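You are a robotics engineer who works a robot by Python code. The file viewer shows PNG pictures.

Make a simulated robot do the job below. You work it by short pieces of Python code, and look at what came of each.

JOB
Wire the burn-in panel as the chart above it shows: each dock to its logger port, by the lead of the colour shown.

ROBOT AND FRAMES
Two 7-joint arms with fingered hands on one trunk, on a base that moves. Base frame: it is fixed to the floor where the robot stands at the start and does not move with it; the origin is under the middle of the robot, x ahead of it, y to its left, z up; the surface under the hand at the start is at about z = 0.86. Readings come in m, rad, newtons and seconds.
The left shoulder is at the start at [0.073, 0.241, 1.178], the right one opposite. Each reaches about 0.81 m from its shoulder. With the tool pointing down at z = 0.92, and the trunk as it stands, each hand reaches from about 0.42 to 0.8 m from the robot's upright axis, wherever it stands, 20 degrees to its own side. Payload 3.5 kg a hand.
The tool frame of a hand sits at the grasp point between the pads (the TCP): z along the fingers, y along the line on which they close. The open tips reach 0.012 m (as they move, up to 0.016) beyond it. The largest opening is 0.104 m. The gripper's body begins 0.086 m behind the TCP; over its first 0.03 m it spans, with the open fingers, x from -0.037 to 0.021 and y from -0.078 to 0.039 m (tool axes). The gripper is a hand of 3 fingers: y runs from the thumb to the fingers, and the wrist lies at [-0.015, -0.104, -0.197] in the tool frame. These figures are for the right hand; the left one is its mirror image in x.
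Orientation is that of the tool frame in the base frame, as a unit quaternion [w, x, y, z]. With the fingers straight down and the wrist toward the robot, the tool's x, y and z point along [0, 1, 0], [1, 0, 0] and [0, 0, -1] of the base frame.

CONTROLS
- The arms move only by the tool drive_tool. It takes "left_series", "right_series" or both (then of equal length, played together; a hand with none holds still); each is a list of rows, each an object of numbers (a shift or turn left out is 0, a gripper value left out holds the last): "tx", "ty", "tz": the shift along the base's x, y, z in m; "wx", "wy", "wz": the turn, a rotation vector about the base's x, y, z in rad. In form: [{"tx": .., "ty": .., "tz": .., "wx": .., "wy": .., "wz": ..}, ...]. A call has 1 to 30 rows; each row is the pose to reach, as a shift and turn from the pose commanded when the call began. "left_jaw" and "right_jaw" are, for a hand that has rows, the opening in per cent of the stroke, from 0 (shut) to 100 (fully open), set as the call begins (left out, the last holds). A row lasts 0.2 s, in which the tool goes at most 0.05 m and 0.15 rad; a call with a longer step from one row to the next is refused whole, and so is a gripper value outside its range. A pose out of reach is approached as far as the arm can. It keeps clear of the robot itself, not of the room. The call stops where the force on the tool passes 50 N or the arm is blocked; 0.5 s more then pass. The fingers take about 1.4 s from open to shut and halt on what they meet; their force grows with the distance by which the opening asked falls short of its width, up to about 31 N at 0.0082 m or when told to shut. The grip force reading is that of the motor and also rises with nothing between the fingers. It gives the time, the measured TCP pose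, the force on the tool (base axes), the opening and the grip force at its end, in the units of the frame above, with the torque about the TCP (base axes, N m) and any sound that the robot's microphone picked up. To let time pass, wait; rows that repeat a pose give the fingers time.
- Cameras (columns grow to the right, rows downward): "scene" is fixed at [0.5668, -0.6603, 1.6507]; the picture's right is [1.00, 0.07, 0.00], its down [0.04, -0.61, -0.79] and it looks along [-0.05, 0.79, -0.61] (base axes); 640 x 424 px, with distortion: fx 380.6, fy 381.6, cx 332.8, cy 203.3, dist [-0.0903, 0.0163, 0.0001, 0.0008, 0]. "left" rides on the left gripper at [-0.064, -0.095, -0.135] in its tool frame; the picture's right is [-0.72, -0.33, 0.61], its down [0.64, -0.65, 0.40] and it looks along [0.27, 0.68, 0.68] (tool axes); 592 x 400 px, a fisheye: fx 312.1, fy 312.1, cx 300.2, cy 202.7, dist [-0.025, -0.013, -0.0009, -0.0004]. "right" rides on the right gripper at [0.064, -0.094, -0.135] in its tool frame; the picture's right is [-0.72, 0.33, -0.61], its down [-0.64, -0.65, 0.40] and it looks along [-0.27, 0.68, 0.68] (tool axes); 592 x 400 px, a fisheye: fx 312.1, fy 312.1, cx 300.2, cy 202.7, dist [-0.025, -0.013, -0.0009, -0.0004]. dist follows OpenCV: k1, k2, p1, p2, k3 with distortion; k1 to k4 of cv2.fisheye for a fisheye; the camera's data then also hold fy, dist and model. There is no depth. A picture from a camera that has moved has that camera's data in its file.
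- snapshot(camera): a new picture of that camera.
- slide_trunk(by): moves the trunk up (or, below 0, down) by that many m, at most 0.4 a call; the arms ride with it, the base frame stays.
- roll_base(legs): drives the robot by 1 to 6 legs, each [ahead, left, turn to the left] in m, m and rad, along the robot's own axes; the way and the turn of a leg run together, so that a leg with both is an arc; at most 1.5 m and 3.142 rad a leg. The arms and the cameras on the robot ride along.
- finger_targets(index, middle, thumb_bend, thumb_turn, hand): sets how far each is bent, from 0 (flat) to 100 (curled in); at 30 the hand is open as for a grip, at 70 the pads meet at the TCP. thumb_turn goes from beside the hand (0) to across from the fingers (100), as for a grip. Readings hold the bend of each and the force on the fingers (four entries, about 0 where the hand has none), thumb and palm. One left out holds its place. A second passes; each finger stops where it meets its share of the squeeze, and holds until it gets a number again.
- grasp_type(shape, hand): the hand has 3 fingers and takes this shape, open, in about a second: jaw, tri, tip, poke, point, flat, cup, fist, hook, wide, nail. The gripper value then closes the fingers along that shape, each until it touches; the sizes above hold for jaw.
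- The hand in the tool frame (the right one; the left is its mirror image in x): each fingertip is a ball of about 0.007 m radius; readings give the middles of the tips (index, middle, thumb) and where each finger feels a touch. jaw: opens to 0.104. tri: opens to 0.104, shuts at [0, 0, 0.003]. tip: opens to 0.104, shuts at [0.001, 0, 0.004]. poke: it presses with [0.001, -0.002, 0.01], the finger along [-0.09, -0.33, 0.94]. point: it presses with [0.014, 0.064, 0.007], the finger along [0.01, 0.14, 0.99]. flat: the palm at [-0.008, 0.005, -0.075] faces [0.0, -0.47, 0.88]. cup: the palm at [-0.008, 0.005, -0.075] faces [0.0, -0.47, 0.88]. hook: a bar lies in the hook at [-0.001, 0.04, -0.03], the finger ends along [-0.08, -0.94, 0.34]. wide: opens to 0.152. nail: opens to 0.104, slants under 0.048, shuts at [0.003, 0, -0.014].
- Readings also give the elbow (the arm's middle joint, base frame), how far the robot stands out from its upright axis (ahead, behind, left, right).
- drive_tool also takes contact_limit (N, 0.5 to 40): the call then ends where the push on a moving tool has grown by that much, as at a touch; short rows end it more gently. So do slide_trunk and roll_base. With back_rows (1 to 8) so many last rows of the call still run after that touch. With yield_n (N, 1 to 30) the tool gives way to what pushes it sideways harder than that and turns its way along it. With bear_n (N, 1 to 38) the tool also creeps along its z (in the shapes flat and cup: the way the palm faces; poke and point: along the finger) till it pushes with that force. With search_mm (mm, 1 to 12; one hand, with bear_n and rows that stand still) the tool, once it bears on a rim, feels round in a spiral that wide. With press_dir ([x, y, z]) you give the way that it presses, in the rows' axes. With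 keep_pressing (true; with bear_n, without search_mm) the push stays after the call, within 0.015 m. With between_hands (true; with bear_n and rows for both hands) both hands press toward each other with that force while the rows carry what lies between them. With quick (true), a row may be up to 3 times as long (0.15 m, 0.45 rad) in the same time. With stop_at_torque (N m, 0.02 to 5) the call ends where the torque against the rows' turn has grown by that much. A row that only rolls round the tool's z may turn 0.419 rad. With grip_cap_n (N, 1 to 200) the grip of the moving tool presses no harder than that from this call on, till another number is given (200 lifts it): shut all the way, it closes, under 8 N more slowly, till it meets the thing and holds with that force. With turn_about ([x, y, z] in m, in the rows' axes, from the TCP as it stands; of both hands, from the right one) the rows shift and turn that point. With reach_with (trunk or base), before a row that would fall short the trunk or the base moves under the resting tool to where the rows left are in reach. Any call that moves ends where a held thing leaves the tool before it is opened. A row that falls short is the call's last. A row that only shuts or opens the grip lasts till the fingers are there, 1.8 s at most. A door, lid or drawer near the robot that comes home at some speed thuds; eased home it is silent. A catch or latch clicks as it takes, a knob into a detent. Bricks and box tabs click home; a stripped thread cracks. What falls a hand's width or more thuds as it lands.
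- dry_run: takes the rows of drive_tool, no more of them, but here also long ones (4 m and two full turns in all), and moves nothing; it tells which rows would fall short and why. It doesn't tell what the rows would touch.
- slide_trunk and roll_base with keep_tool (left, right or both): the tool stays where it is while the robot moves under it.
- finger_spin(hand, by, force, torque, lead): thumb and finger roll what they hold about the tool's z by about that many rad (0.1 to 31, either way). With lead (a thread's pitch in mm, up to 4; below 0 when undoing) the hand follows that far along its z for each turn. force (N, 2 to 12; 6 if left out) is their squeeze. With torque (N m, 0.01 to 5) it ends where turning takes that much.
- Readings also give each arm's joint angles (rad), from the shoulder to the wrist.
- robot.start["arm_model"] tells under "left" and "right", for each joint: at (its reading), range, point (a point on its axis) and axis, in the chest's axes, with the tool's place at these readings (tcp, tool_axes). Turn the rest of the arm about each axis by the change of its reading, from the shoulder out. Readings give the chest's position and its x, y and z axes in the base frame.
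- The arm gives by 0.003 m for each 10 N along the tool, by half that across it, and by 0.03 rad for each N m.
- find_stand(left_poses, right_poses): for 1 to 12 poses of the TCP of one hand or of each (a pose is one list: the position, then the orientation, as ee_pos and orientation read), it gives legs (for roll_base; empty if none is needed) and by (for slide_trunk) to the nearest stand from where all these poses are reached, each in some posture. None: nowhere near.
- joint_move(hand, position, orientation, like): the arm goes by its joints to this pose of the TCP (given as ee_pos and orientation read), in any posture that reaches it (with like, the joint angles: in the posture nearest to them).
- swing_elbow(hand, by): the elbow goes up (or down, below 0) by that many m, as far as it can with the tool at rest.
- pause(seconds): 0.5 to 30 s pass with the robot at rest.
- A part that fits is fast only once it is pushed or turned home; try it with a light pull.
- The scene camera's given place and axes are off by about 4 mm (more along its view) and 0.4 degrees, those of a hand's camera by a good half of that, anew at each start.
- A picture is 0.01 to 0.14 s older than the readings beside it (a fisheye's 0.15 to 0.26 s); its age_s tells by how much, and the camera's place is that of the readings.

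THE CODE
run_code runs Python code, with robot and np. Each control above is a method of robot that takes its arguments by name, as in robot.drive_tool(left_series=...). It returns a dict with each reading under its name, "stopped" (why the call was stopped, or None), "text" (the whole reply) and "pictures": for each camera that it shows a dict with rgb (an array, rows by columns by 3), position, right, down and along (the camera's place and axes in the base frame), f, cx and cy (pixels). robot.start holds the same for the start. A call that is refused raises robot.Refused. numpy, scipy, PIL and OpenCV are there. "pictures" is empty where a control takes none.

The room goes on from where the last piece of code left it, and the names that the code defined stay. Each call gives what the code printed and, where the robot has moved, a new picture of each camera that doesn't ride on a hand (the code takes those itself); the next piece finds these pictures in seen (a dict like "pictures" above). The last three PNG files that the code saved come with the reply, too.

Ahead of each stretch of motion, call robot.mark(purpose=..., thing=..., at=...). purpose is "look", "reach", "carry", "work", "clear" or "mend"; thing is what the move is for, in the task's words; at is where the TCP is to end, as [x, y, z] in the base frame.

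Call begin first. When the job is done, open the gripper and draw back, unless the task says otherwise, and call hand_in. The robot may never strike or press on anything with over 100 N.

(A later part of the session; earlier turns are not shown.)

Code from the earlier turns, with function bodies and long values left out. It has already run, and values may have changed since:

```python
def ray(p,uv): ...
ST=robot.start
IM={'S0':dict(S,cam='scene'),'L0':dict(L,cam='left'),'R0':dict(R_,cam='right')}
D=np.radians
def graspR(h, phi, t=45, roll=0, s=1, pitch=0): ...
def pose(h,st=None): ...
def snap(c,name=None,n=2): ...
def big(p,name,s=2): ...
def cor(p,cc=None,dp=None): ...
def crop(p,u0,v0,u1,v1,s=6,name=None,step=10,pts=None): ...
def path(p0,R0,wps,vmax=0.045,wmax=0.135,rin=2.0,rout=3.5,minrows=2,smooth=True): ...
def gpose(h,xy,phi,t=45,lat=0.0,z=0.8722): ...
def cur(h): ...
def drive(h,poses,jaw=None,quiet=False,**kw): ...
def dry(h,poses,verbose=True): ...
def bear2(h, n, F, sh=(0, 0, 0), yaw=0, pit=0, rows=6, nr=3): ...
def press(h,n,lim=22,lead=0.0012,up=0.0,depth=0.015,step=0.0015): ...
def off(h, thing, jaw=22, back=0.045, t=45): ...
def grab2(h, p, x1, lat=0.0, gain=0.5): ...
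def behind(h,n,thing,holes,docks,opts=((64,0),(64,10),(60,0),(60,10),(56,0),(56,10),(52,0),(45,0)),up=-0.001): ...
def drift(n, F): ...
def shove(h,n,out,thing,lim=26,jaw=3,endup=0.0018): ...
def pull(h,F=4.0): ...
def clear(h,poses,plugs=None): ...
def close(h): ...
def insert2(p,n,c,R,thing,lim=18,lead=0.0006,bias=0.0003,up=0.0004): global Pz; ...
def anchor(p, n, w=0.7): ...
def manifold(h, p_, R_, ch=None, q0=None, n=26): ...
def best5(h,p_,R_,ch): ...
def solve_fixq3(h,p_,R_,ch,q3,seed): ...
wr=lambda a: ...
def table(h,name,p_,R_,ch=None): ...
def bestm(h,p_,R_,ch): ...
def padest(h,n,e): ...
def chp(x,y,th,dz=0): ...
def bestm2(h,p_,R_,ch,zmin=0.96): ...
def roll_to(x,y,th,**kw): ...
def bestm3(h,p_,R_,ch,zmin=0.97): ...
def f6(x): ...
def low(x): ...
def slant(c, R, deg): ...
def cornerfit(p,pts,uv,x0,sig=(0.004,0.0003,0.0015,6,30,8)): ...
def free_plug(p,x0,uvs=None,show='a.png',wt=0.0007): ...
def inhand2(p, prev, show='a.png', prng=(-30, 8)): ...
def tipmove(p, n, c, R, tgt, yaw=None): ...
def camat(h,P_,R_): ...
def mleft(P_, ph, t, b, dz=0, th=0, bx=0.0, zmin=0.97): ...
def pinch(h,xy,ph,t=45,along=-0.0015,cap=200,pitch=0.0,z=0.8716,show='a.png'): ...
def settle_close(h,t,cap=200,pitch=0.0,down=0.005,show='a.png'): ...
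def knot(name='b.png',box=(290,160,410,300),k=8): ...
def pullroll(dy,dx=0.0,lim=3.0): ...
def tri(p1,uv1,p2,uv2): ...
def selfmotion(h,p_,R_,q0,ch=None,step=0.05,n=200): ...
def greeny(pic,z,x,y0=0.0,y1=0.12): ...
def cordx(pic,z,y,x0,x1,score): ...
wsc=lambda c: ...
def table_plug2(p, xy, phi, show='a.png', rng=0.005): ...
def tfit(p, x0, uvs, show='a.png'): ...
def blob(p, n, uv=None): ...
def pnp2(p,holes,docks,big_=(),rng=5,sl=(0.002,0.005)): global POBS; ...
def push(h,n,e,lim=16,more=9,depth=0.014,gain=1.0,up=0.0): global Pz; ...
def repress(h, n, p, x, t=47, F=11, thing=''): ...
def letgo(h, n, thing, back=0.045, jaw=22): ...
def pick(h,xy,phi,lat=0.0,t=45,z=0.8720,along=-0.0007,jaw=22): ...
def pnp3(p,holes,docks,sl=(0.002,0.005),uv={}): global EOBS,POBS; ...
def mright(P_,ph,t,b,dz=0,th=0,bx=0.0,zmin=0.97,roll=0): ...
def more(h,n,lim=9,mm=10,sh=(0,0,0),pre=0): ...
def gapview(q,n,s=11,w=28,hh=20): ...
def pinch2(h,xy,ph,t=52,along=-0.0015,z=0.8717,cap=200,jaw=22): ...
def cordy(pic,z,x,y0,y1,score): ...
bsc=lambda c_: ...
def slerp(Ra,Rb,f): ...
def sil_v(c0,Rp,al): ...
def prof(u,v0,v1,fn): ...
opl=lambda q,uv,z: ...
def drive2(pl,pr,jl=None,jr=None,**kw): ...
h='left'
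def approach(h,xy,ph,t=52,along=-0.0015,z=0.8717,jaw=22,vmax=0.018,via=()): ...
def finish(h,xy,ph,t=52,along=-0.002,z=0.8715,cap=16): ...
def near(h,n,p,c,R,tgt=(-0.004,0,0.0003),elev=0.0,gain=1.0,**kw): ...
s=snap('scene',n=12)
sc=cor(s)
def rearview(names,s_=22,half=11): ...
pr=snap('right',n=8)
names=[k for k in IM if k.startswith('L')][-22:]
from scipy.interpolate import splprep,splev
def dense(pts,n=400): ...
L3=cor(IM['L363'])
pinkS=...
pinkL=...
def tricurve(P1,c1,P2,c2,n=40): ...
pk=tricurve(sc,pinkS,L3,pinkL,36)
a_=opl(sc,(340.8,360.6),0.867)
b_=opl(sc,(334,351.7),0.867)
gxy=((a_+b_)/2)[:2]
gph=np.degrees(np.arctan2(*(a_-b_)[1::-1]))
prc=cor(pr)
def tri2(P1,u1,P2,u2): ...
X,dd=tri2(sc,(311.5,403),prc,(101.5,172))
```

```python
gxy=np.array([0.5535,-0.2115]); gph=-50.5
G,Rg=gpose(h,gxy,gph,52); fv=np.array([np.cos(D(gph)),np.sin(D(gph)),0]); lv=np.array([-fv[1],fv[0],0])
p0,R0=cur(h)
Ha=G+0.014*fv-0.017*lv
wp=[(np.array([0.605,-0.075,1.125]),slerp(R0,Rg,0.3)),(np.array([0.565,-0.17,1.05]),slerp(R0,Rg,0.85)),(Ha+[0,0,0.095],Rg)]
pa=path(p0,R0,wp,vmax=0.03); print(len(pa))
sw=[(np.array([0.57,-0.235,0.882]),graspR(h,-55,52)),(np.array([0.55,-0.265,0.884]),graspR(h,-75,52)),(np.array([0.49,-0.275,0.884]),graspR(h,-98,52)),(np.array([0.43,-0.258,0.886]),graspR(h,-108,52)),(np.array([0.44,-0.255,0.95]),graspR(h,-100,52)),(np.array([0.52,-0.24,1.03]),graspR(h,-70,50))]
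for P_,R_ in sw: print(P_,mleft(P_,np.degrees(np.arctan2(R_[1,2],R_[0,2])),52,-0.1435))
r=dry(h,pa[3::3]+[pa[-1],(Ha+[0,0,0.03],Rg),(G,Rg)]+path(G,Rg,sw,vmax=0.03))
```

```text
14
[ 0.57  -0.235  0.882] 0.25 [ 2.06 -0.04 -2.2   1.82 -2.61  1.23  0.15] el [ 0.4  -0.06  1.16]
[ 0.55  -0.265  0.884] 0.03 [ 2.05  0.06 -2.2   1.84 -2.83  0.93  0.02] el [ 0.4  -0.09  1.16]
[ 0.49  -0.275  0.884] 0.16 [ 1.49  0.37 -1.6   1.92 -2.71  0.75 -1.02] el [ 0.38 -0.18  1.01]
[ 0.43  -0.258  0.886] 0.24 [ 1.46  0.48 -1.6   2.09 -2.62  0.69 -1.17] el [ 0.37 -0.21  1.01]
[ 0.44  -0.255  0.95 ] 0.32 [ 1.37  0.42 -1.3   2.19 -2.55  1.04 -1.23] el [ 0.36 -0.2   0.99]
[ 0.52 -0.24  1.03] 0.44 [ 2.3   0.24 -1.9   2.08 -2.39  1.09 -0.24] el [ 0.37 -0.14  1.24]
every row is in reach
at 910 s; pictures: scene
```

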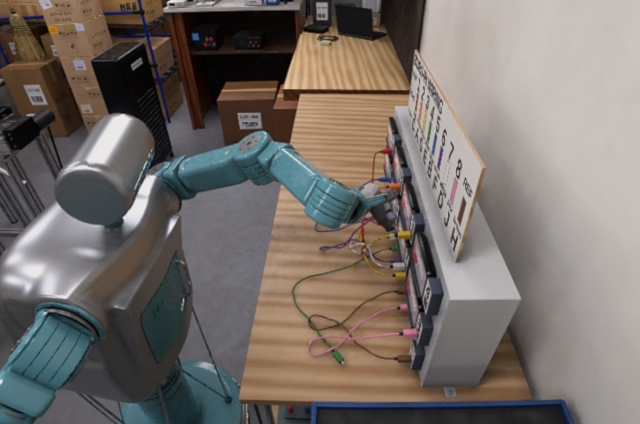

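```python
robot.mark(purpose='reach',thing='green plug',at=G.tolist()); drive(h,pa,jaw=21); print(ST['left_elbow'])
p=snap(h); big(p,'b.png'); xg=table_plug2(p,gxy,gph,show='a.png',rng=0.004); s=snap('scene',n=3); crop(s,280,270,420,380,s=8,name='c.png')
```

```text
t=913.3 stop=None p=[ 0.5487 -0.2312  0.967 ] F=[1.1, 0.1, 0.0] T=[0.01, 0.0, -0.01] w=0.0221 g=0.1 ff=[0.0, 0.0, 0.0, 0.0, 0.0, 0.0]
   tips [[-0.0002, 0.0176, 0.0041], [0.0096, -0.0036, -0.0477], [0.0, -0.0179, 0.003]] q [1.705, 0.143, -1.567, 1.918, 0.428, -1.653, 2.721]
    left joints allow a turn about the tool's z of: [2.094, -0.873]
[0.3928, 0.1096, 1.074]
[(-30, 0.62), (-15, 0.62), (0, 0.62), (15, 0.7), (30, 0.62), (45, 0.62)]
plug centre [ 0.5488 -0.2077] phi,roll,pitch [-48.9  23.4  -0.6] rms 0.99 n 28
at 913 s; pictures: scene, b.png, a.png, c.png
```

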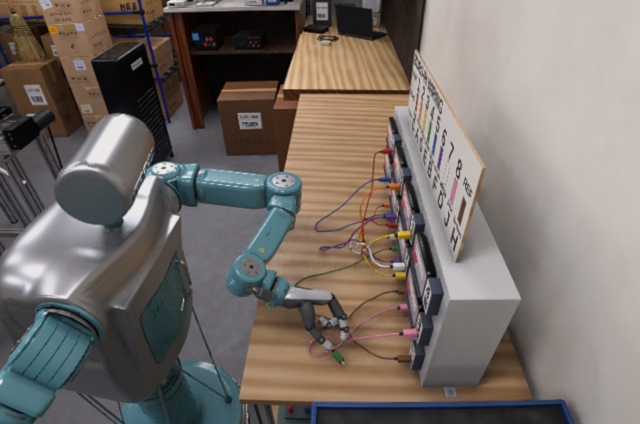

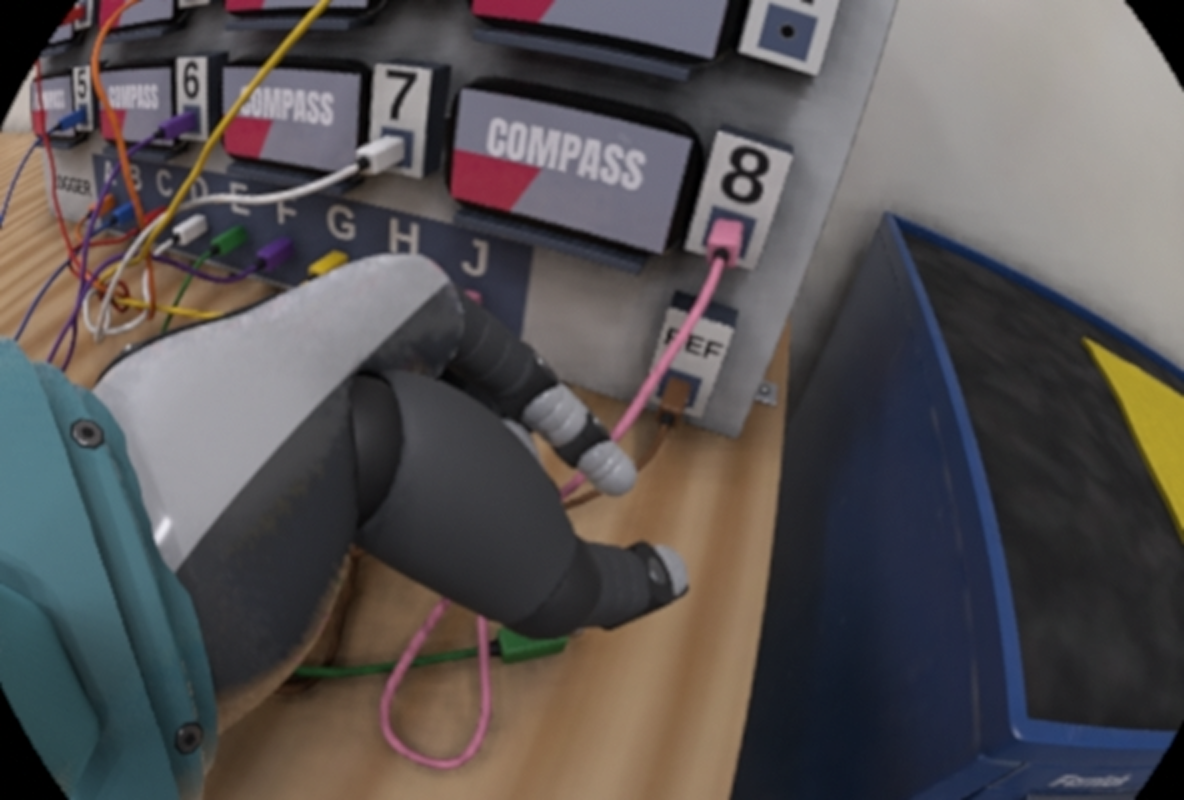

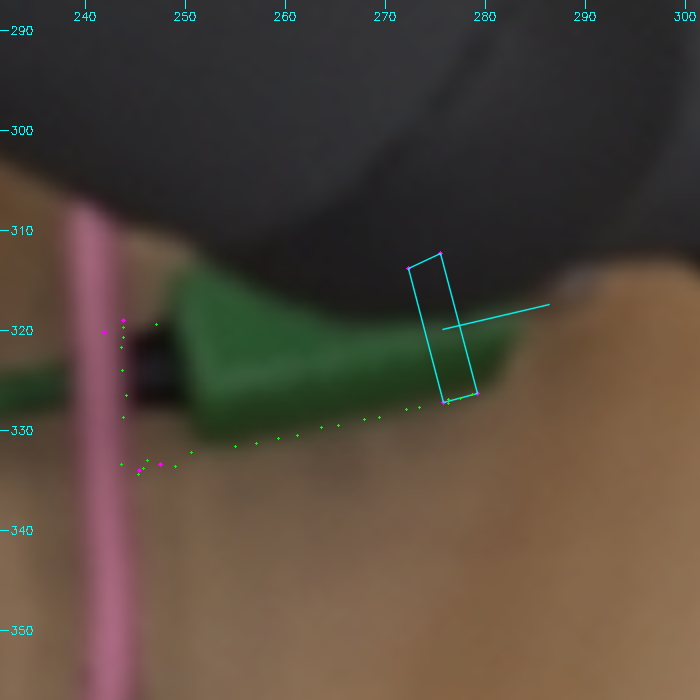

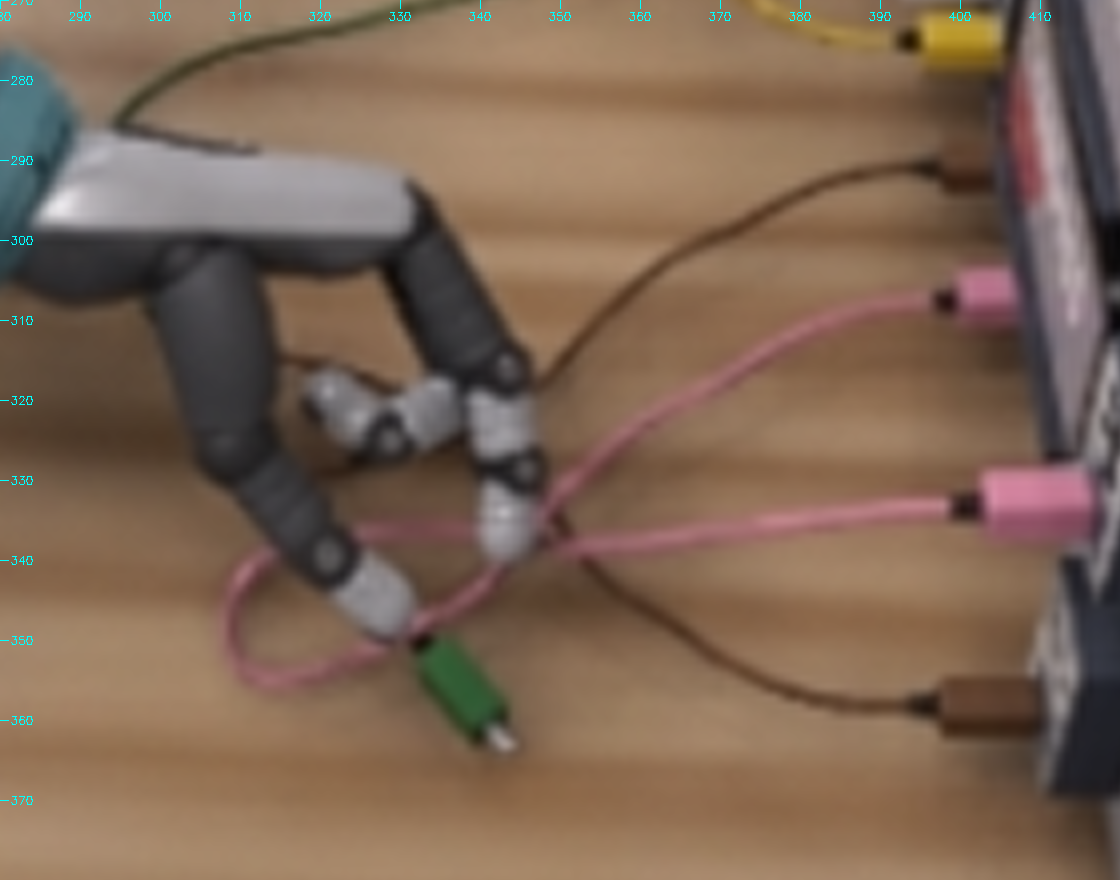

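```python
xg=tfit(p,(0.5535,-0.2115,-50,0),[((1,-1,1),(252,325.5)),((1,-1,-1),(251.3,331.3)),((0,-1,1),(284,320)),((0,-1,-1),(281.3,326)),((1,1,1),(249,314))],show='a.png')
gxy=xg[:2].copy(); gph=float(np.degrees(xg[2])); G,Rg=gpose(h,gxy,gph,52); fv=np.array([np.cos(D(gph)),np.sin(D(gph)),0]); lv=np.array([-fv[1],fv[0],0])
p0,R0=cur(h)
pa=path(p0,R0,[(G+0.014*fv-0.017*lv+[0,0,0.045],Rg),(G+0.008*fv-0.009*lv+[0,0,0.022],Rg),(G+0.003*fv+[0,0,0.013],Rg)],vmax=0.012,rout=3)
r=dry(h,pa)
if 'every row' in r['text'] and np.linalg.norm(gxy-[0.5535,-0.2115])<0.004:
    drive(h,pa); p=snap(h); big(p,'b.png'); s=snap('scene',n=3); crop(s,280,270,420,380,s=8,name='c.png')
```

```text
plug centre [ 0.5546 -0.2101] phi,roll,pitch [-51.2   1.6   0.2] [ 0.1  0.3 -0.1  0.2 -0.2  0.1  0.4 -0.1 -0.3 -0.6  0.1]
every row is in reach
t=915.7 stop=None p=[ 0.5556 -0.2111  0.8844] F=[1.4, -0.4, 0.7] T=[0.0, 0.01, -0.02] w=0.022 g=0.0 ff=[0.0, 0.0, 0.0, 0.0, 0.1, 0.0]
   tips [[-0.0008, 0.0177, 0.0031], [0.0096, -0.0036, -0.0477], [0.0, -0.0179, 0.003]] q [1.426, 0.22, -1.557, 1.897, 0.15, -1.566, 2.637]
    left joints allow a turn about the tool's z of: [3.665, -1.396]
at 916 s; pictures: scene, a.png, b.png, c.png
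```

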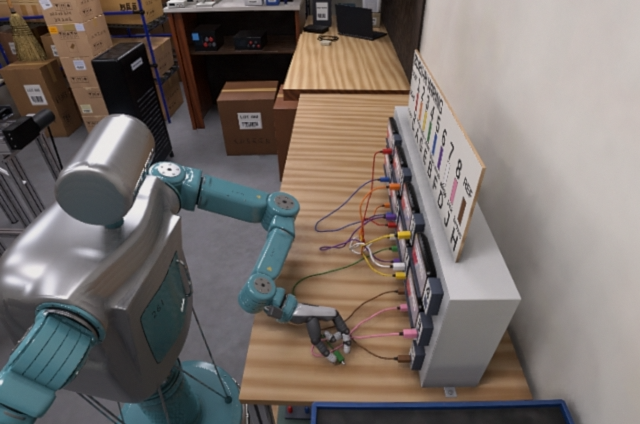

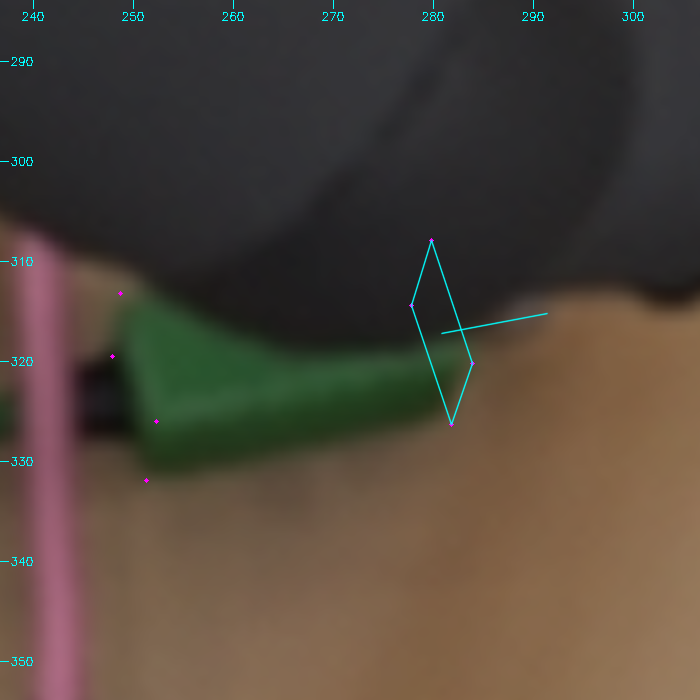

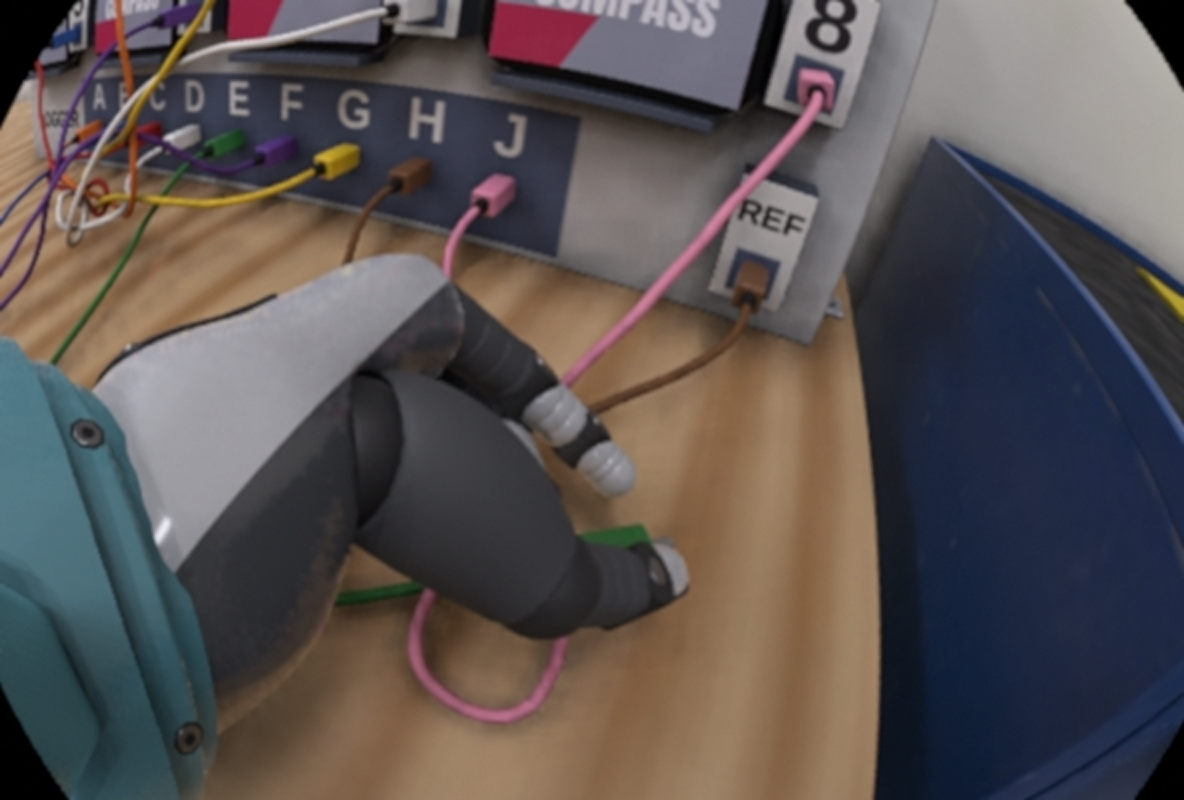

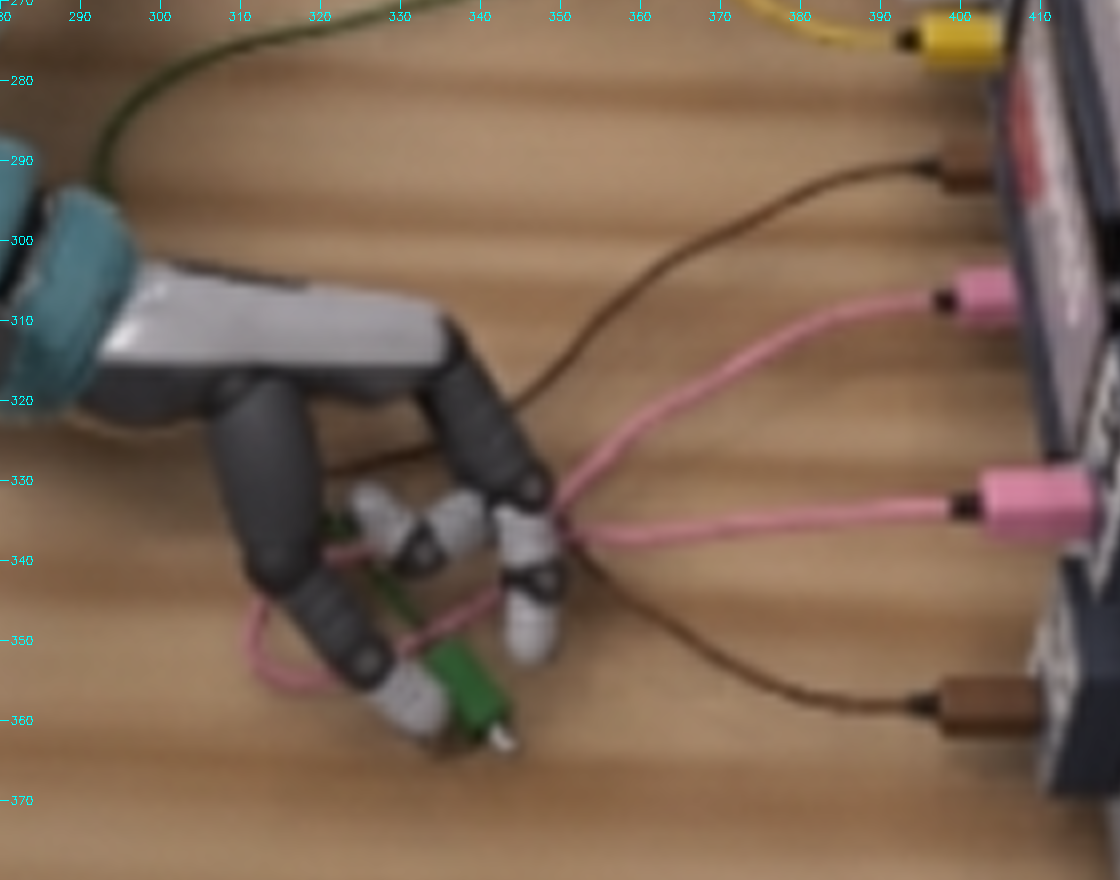

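```python
print(ST['left_elbow'])
G,Rg=gpose(h,gxy,gph,52,0,0.8715); G=G-0.001*fv; p0,R0=cur(h); d=G-pose(h)[0]; print(d)
pa=[(p0+d*[0.5,0.5,0.25],Rg),(p0+d*[0.9,0.9,0.5],Rg),(p0+d*[1,1,0.68],Rg),(p0+d*[1,1,0.75],Rg)]
drive(h,pa); print((pose(h)[0]-G)*1e3); p=snap(h); xg2=table_plug2(p,gxy,gph,show='a.png',rng=0.003); big(p,'b.png')
```

```text
[0.3712, 0.1332, 0.991]
[-0.0023  0.0042 -0.0129]
t=916.7 stop=None p=[ 0.5534 -0.2071  0.876 ] F=[0.6, 0.3, 0.5] T=[0.02, 0.0, -0.02] w=0.0207 g=0.1 ff=[0.1, 0.0, 0.0, 0.0, 0.1, 0.0]
   tips [[0.0001, 0.0184, 0.0033], [0.0096, -0.0036, -0.0477], [0.0, -0.0179, 0.003]] q [1.405, 0.232, -1.569, 1.904, 0.127, -1.559, 2.646]
    left joints allow a turn about the tool's z of: [3.665, -1.396]
[ 0.0839 -0.2091  4.5   ]
[(-30, 0.5), (-15, 0.55), (0, 0.61), (15, 0.56), (30, 0.51), (45, 0.54)]
plug centre [ 0.5508 -0.2096] phi,roll,pitch [-52.6   0.8  -0.4] rms 0.74 n 21
at 917 s; pictures: scene, a.png, b.png
```

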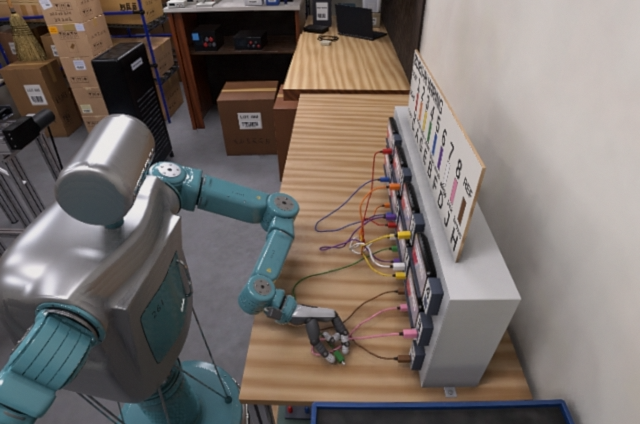

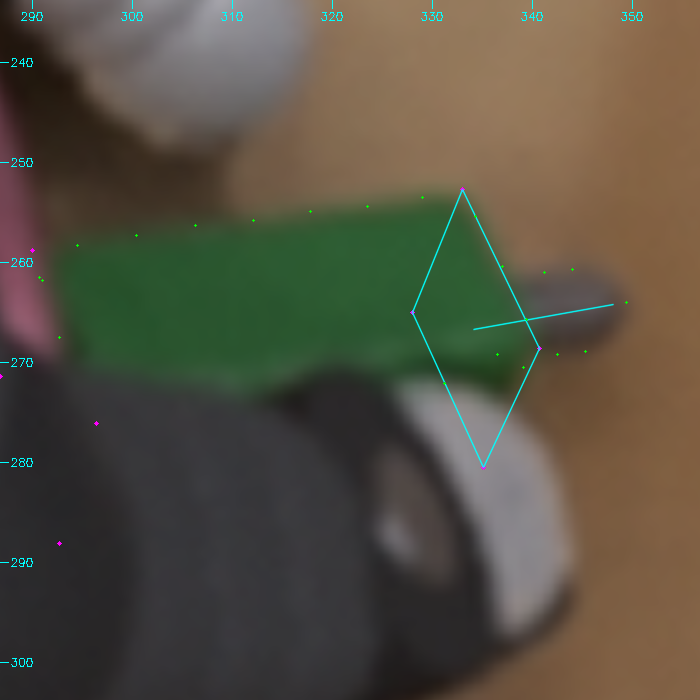

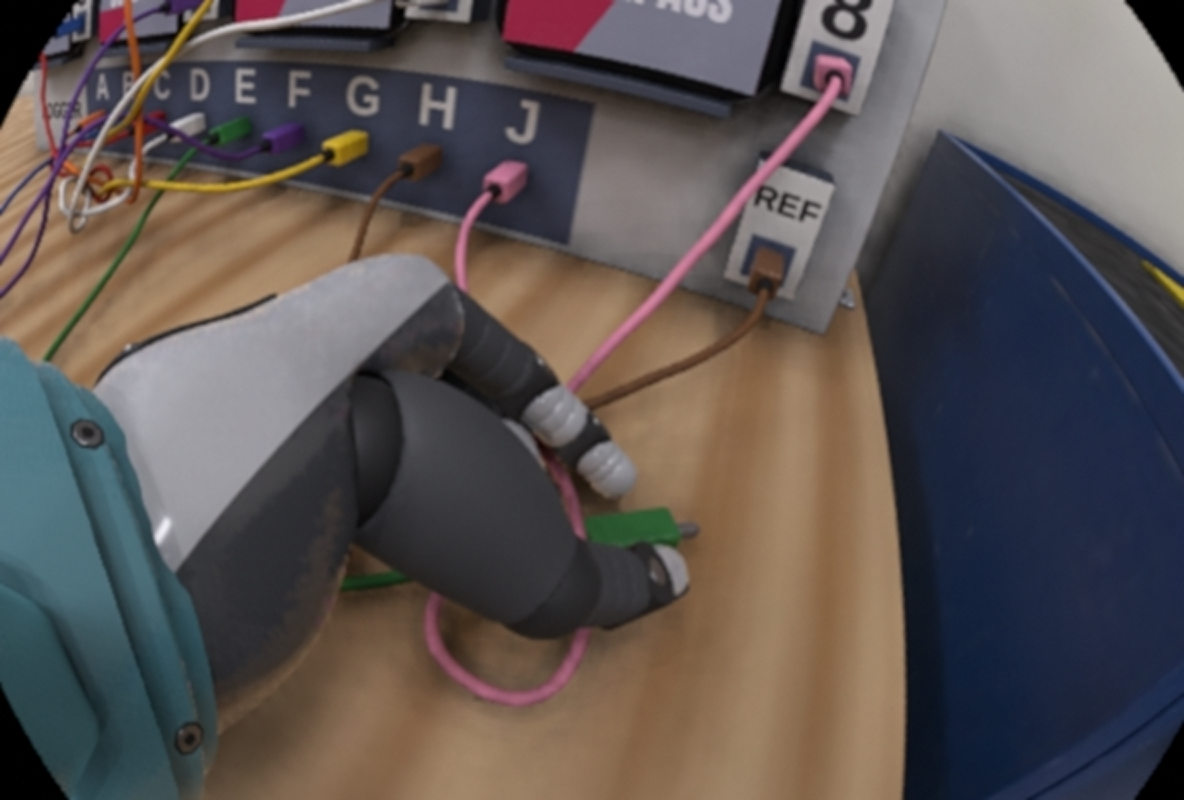

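```python
res=finish(h,xg2[:2],-51.8,along=-0.0012)
if res: c,R,xh=res; p=snap(h); big(p,'b.png')
print(ST['left_elbow'])
```

```text
off mm [0.5 2.4 0.4] [0.6, 0.0, 0.1, 0.0, 0.7, 0.0] [0.1, -0.4, 2.4]
t=919.3 stop=None p=[ 0.5495 -0.2038  0.8717] F=[-0.1, 0.9, 2.4] T=[-0.04, 0.02, 0.02] w=0.0069 g=10.4 ff=[13.9, 0.0, 0.1, 0.0, 15.6, 0.1]
   tips [[-0.0013, 0.008, 0.0038], [0.0091, -0.0044, -0.049], [-0.0009, -0.0138, 0.003]] q [1.395, 0.241, -1.578, 1.916, 0.115, -1.553, 2.648]
    left_mean force: [-0.04, -0.26, 1.99] | left_touch: [[-0.0017, 0.0041, 0.0039], -, [-0.0012, -0.0098, 0.0045]] | right_mean force: [0.05, 0.17, -0.07] | left joints allow a turn about the tool's z of: [3.665, -1.396]
in hand: mm [16.81 -0.   -2.81] deg [-3.3  7.8  3.1] sd [0.28 0.33 0.48] [0.8 1.  1.4] rms 0.87 n 22 tip(a,l,up) [29.2 -4.2 -8.1]
[0.3674, 0.138, 0.9832]
at 920 s; pictures: scene, a.png, b.png
```

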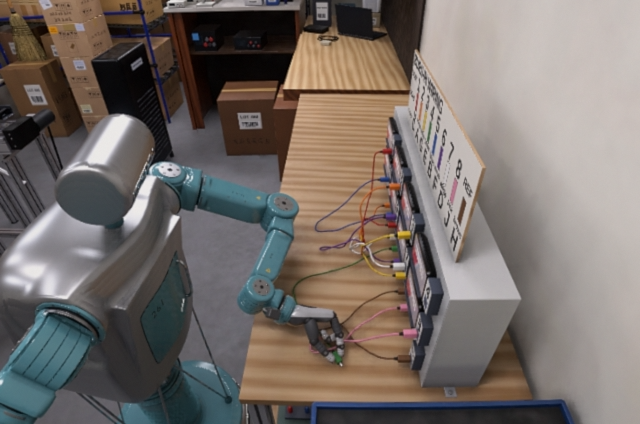

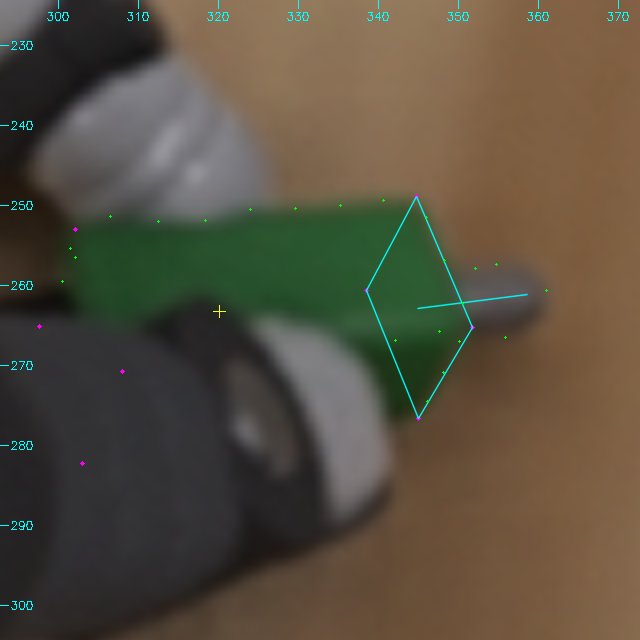

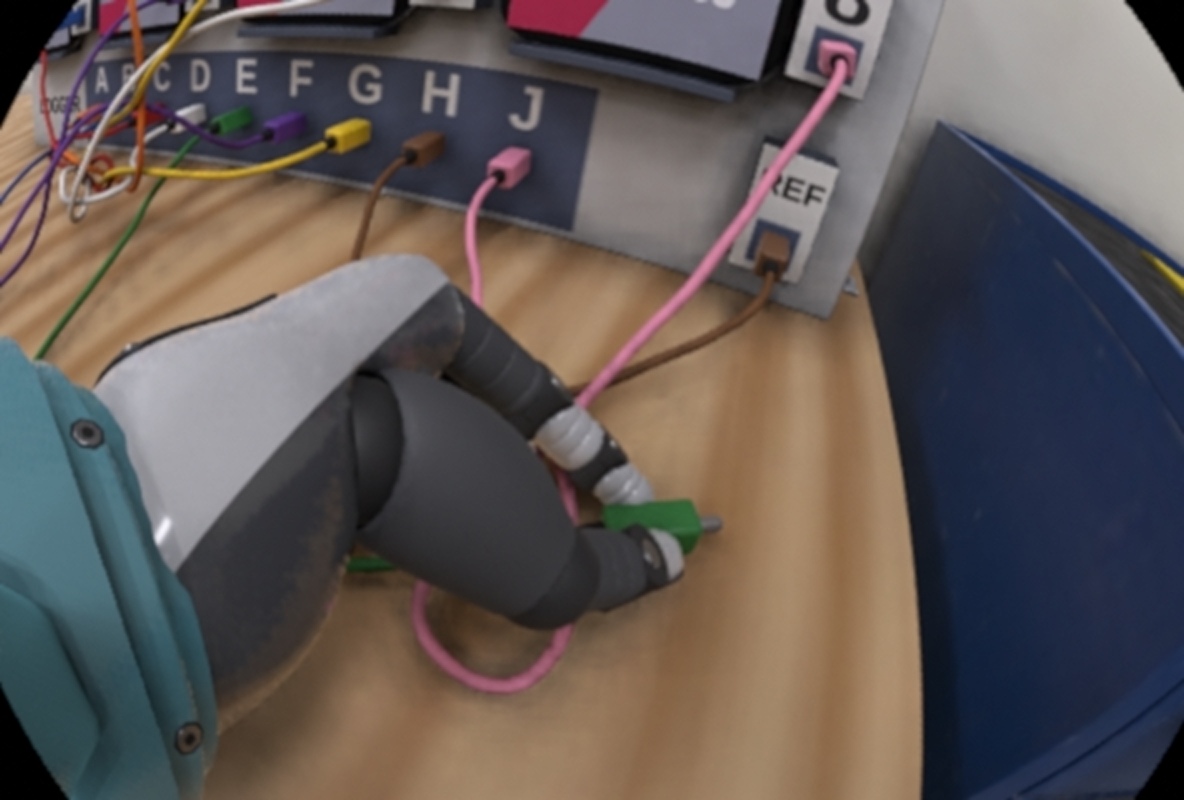

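```python
p0,R0=cur(h)
sw=[(p0+0.008*fv+[0,0,0.007],R0),(np.array([0.568,-0.235,0.882]),graspR(h,-57,52)),(np.array([0.548,-0.266,0.883]),graspR(h,-76,52)),(np.array([0.49,-0.277,0.883]),graspR(h,-98,52)),(np.array([0.428,-0.26,0.885]),graspR(h,-108,52))]
pa=path(p0,R0,sw,vmax=0.015,wmax=0.1); print(len(pa)); r=dry(h,pa)
if 'every row' in r['text']:
    robot.mark(purpose='carry',thing='green plug',at=sw[-1][0].tolist()); drive(h,pa); print(ST['left_elbow'])
    p=snap(h); c,R,xh,_=inhand2(p,xh); big(p,'b.png'); s=snap('scene',n=3); crop(s,260,250,420,390,s=7,name='c.png')
```

```text
18
every row is in reach
t=923.6 stop=None p=[ 0.428  -0.2613  0.8824] F=[0.4, 0.4, 0.5] T=[0.01, -0.01, -0.02] w=0.0051 g=7.6 ff=[8.4, 0.0, 0.0, 0.0, 8.3, 0.0]
   tips [[-0.0022, 0.0075, 0.0047], [0.0092, -0.0016, -0.0583], [0.002, -0.015, 0.003]] q [1.588, 0.461, -1.726, 2.046, 0.469, -0.599, 2.117]
    left_touch: [[-0.0015, 0.0035, 0.0045], -, [0.0012, -0.009, 0.0029]] | left joints allow a turn about the tool's z of: [6.283, -2.793]
[0.3643, 0.2044, 1.0367]
coarse 0.74 [-7. 11.  3.]
in hand: mm [16.72  0.1  -2.65] deg [-7.8 12.1  4.7] sd [0.22 0.23 0.34] [0.8 1.  1.4] rms 0.82 n 22 tip(a,l,up) [ 27.7  -6.4 -10.7]
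at 924 s; pictures: scene, a.png, b.png, c.png
```

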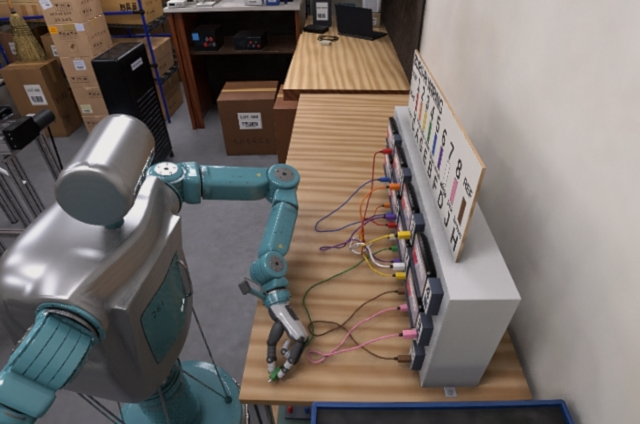

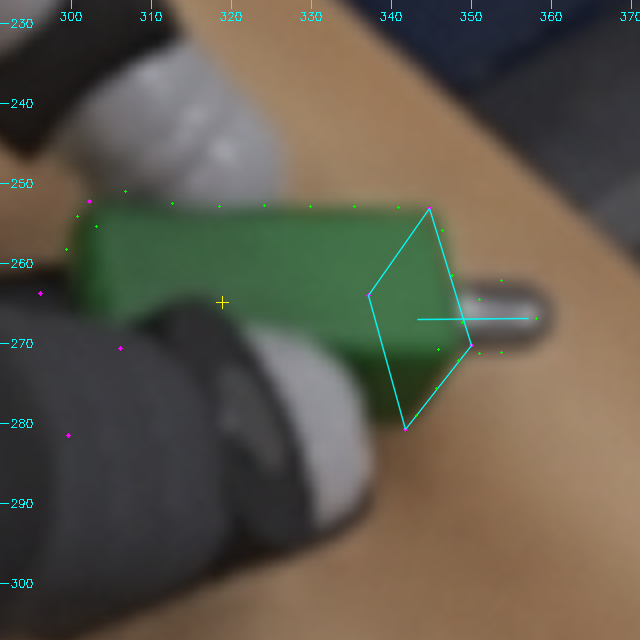

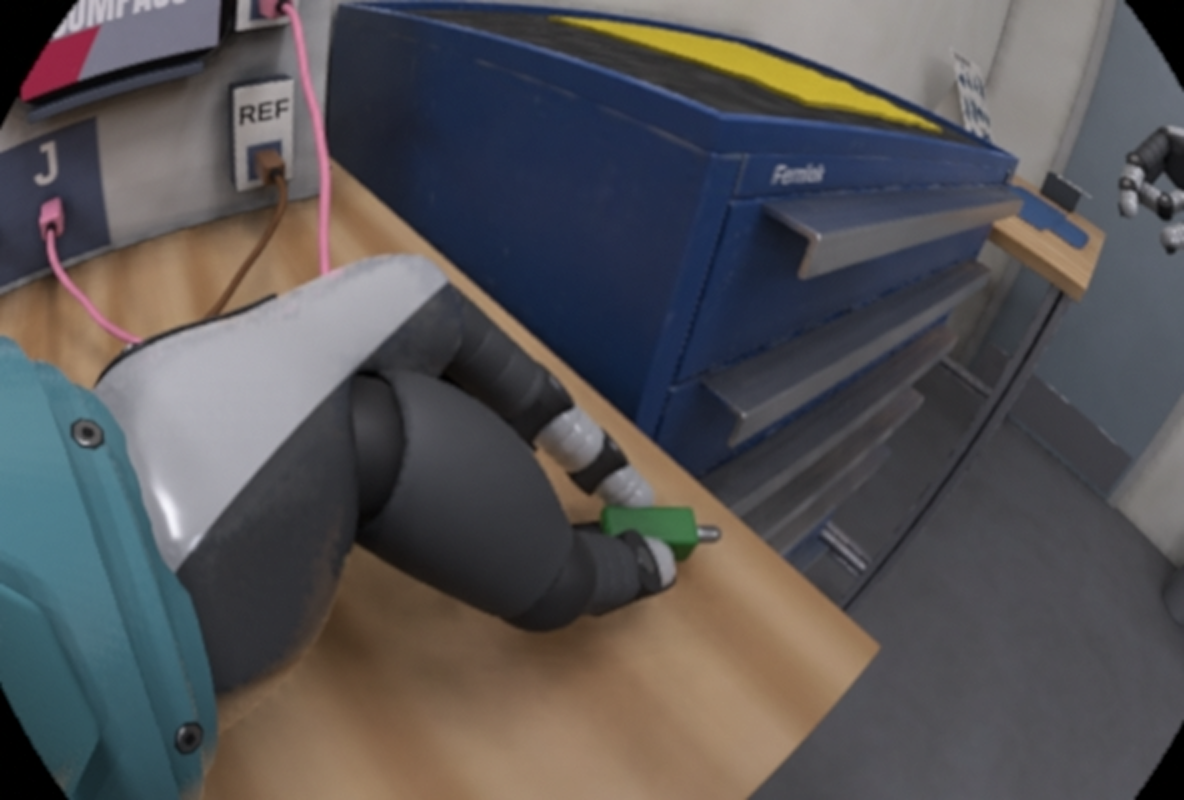

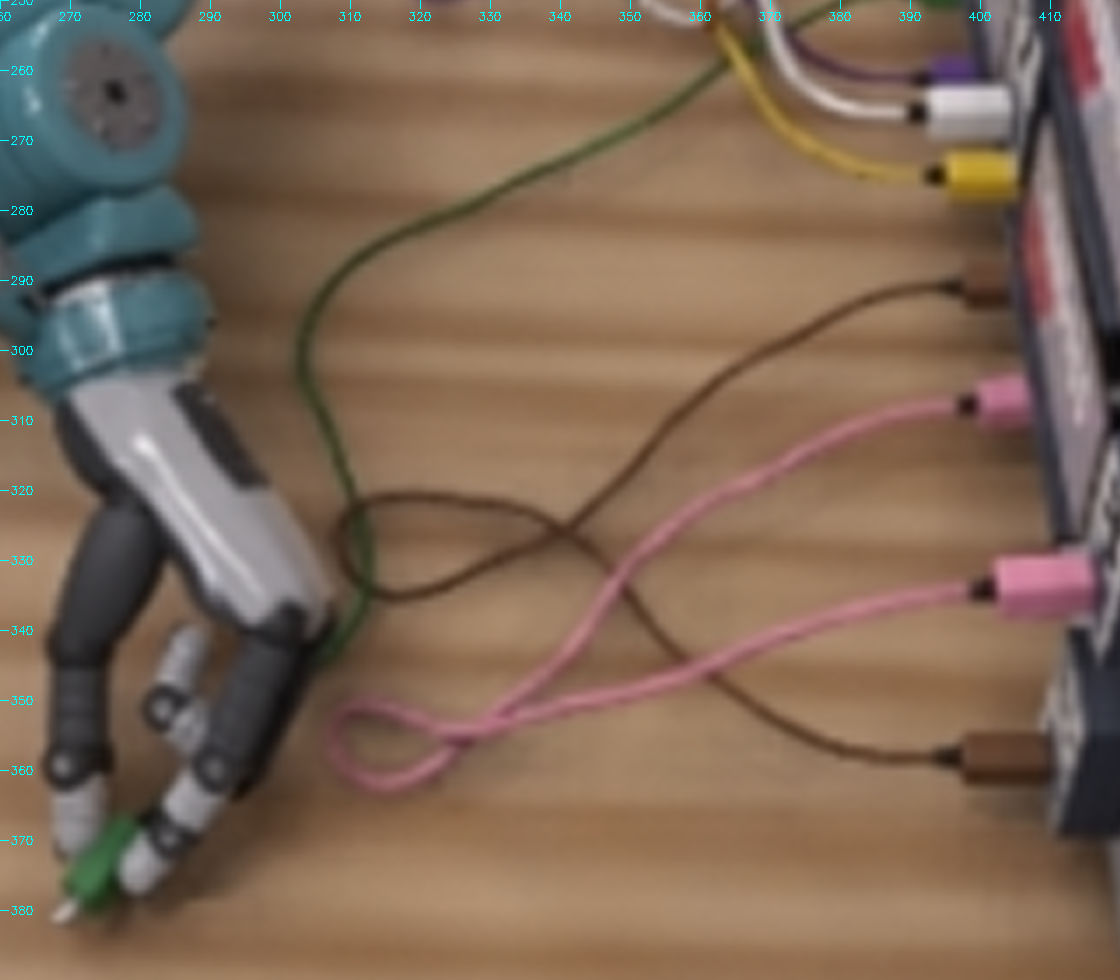

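```python
p0,R0=cur(h); pw,Rw=pose(h); cw=pw+Rw@c; Rp_=Rw@R; print(cw,Rp_[:,0],np.degrees(np.arctan2(Rp_[1,0],Rp_[0,0])))
tgt=np.array([0.436,-0.243,0.8725]); R1=graspR(h,-104,52)
robot.mark(purpose='mend',thing='green plug',at=tgt.tolist())
pa=path(p0,R0,[(np.array([0.435,-0.246,0.878]),R1),(tgt+[0,0,0.0008],R1)],vmax=0.007,rin=1,rout=2)
drive(h,pa); 
p0,R0=cur(h); drive(h,[(p0,R0),(p0,R0),(p0+[0,0,0.001],R0),(p0+[0,0,0.002],R0)],jaw=21)
p=snap(h); big(p,'b.png'); pw,Rw=pose(h); xg3=table_plug2(p,(pw+Rw@(c-R[:,0]*0.0133))[:2],-110,show='a.png',rng=0.005)
```

```text
[ 0.4171 -0.2781  0.8761] [-0.4342 -0.8968 -0.0852] -115.83715519575
t=925.3 stop=None p=[ 0.435  -0.246   0.8739] F=[0.0, -0.8, 3.5] T=[-0.02, 0.05, 0.04] w=0.0032 g=16.5 ff=[12.5, 0.0, 0.0, 0.0, 16.3, 0.0]
   tips [[-0.0015, 0.0065, 0.0057], [0.0092, -0.0016, -0.0583], [0.0031, -0.0144, 0.0029]] q [1.525, 0.511, -1.698, 2.077, 0.4, -0.648, 2.147]
    left_touch: [[-0.0006, 0.0027, 0.0041], -, [0.0035, -0.0116, 0.0047]] | left joints allow a turn about the tool's z of: [6.283, -2.793]
t=927.3 stop=None p=[ 0.4353 -0.2456  0.874 ] F=[-0.5, 0.5, 0.0] T=[0.0, 0.02, 0.01] w=0.0247 g=0.3 ff=[0.0, 0.1, 0.0, 0.0, 0.1, 0.0]
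   tips [[-0.0003, 0.0185, 0.0038], [0.0082, -0.0035, -0.0481], [0.0003, -0.0183, 0.0024]] q [1.527, 0.511, -1.698, 2.079, 0.401, -0.653, 2.145]
    left joints allow a turn about the tool's z of: [6.283, -2.793]
[(-30, 0.61), (-15, 0.64), (0, 0.64), (15, 0.59), (30, 0.55), (45, 0.58)]
plug centre [ 0.4352 -0.2518] phi,roll,pitch [-123.3   -0.6    0. ] rms 0.91 n 27
at 927 s; pictures: scene, b.png, a.png
```

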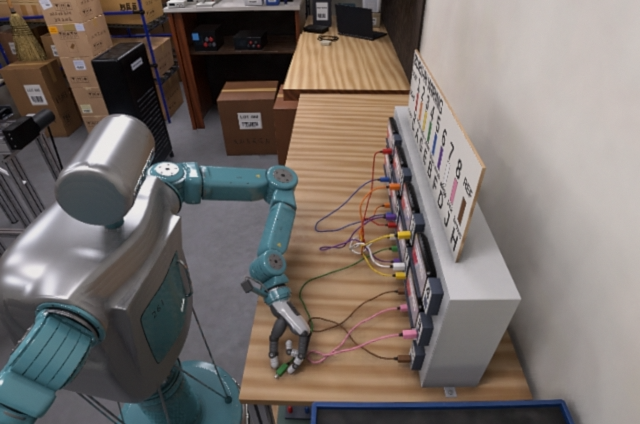

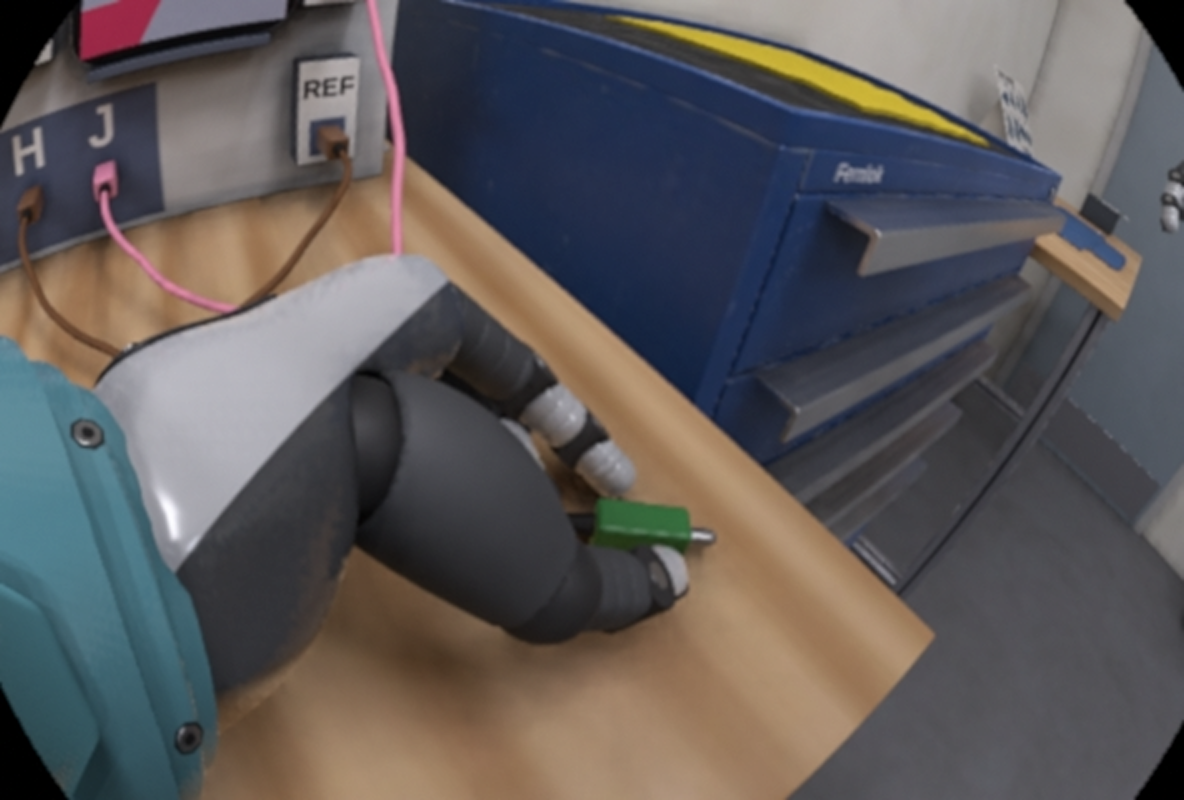

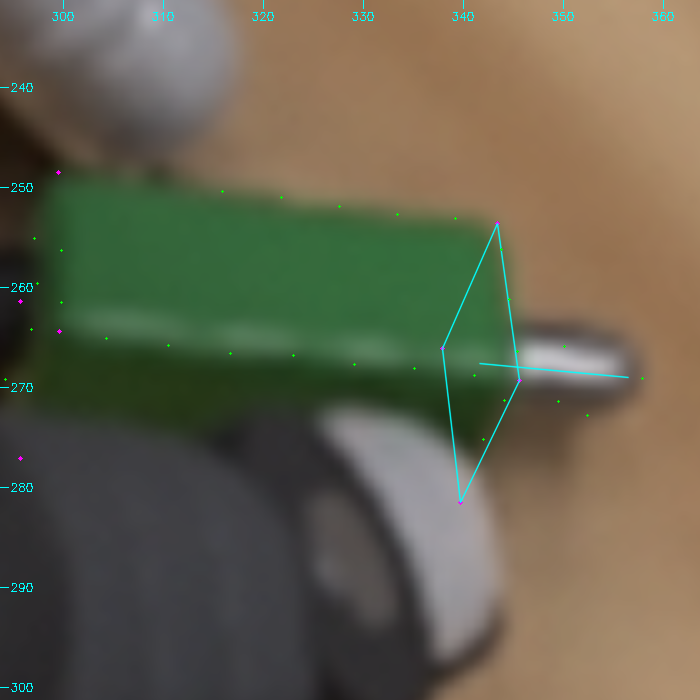

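```python
ph=-124; G,Rg=gpose(h,xg3[:2],ph,53,0,0.8715); fv=np.array([np.cos(D(ph)),np.sin(D(ph)),0]); G=G-0.0012*fv
robot.mark(purpose='reach',thing='green plug',at=G.tolist()); p0,R0=cur(h)
pa=path(p0,R0,[(G+[0,0,0.0035],Rg)],vmax=0.005,wmax=0.09,rin=1,rout=2); r=dry(h,pa); drive(h,pa+[pa[-1]]); print((pose(h)[0]-G)*1e3)
p=snap(h); xg4=table_plug2(p,xg3[:2],-123.3,show='a.png',rng=0.003)
```

```text
every row is in reach
t=929.0 stop=None p=[ 0.4377 -0.2499  0.8737] F=[0.0, -0.2, 0.6] T=[0.0, -0.02, 0.03] w=0.0245 g=0.2 ff=[0.1, 0.0, 0.1, 0.0, 0.0, 0.0]
   tips [[-0.0003, 0.0185, 0.0038], [0.0082, -0.0035, -0.0481], [0.0003, -0.0183, 0.0024]] q [1.883, 0.384, -2.086, 1.815, 0.75, -0.012, 1.932]
    left joints allow a turn about the tool's z of: [1.92, -0.524]
[-0.3563 -0.4742  2.2   ]
[(-30, 0.63), (-15, 0.64), (0, 0.66), (15, 0.64), (30, 0.6), (45, 0.62)]
plug centre [ 0.4334 -0.2498] phi,roll,pitch [-122.4    0.2    1.5] rms 0.48 n 18
at 929 s; pictures: scene, a.png
```

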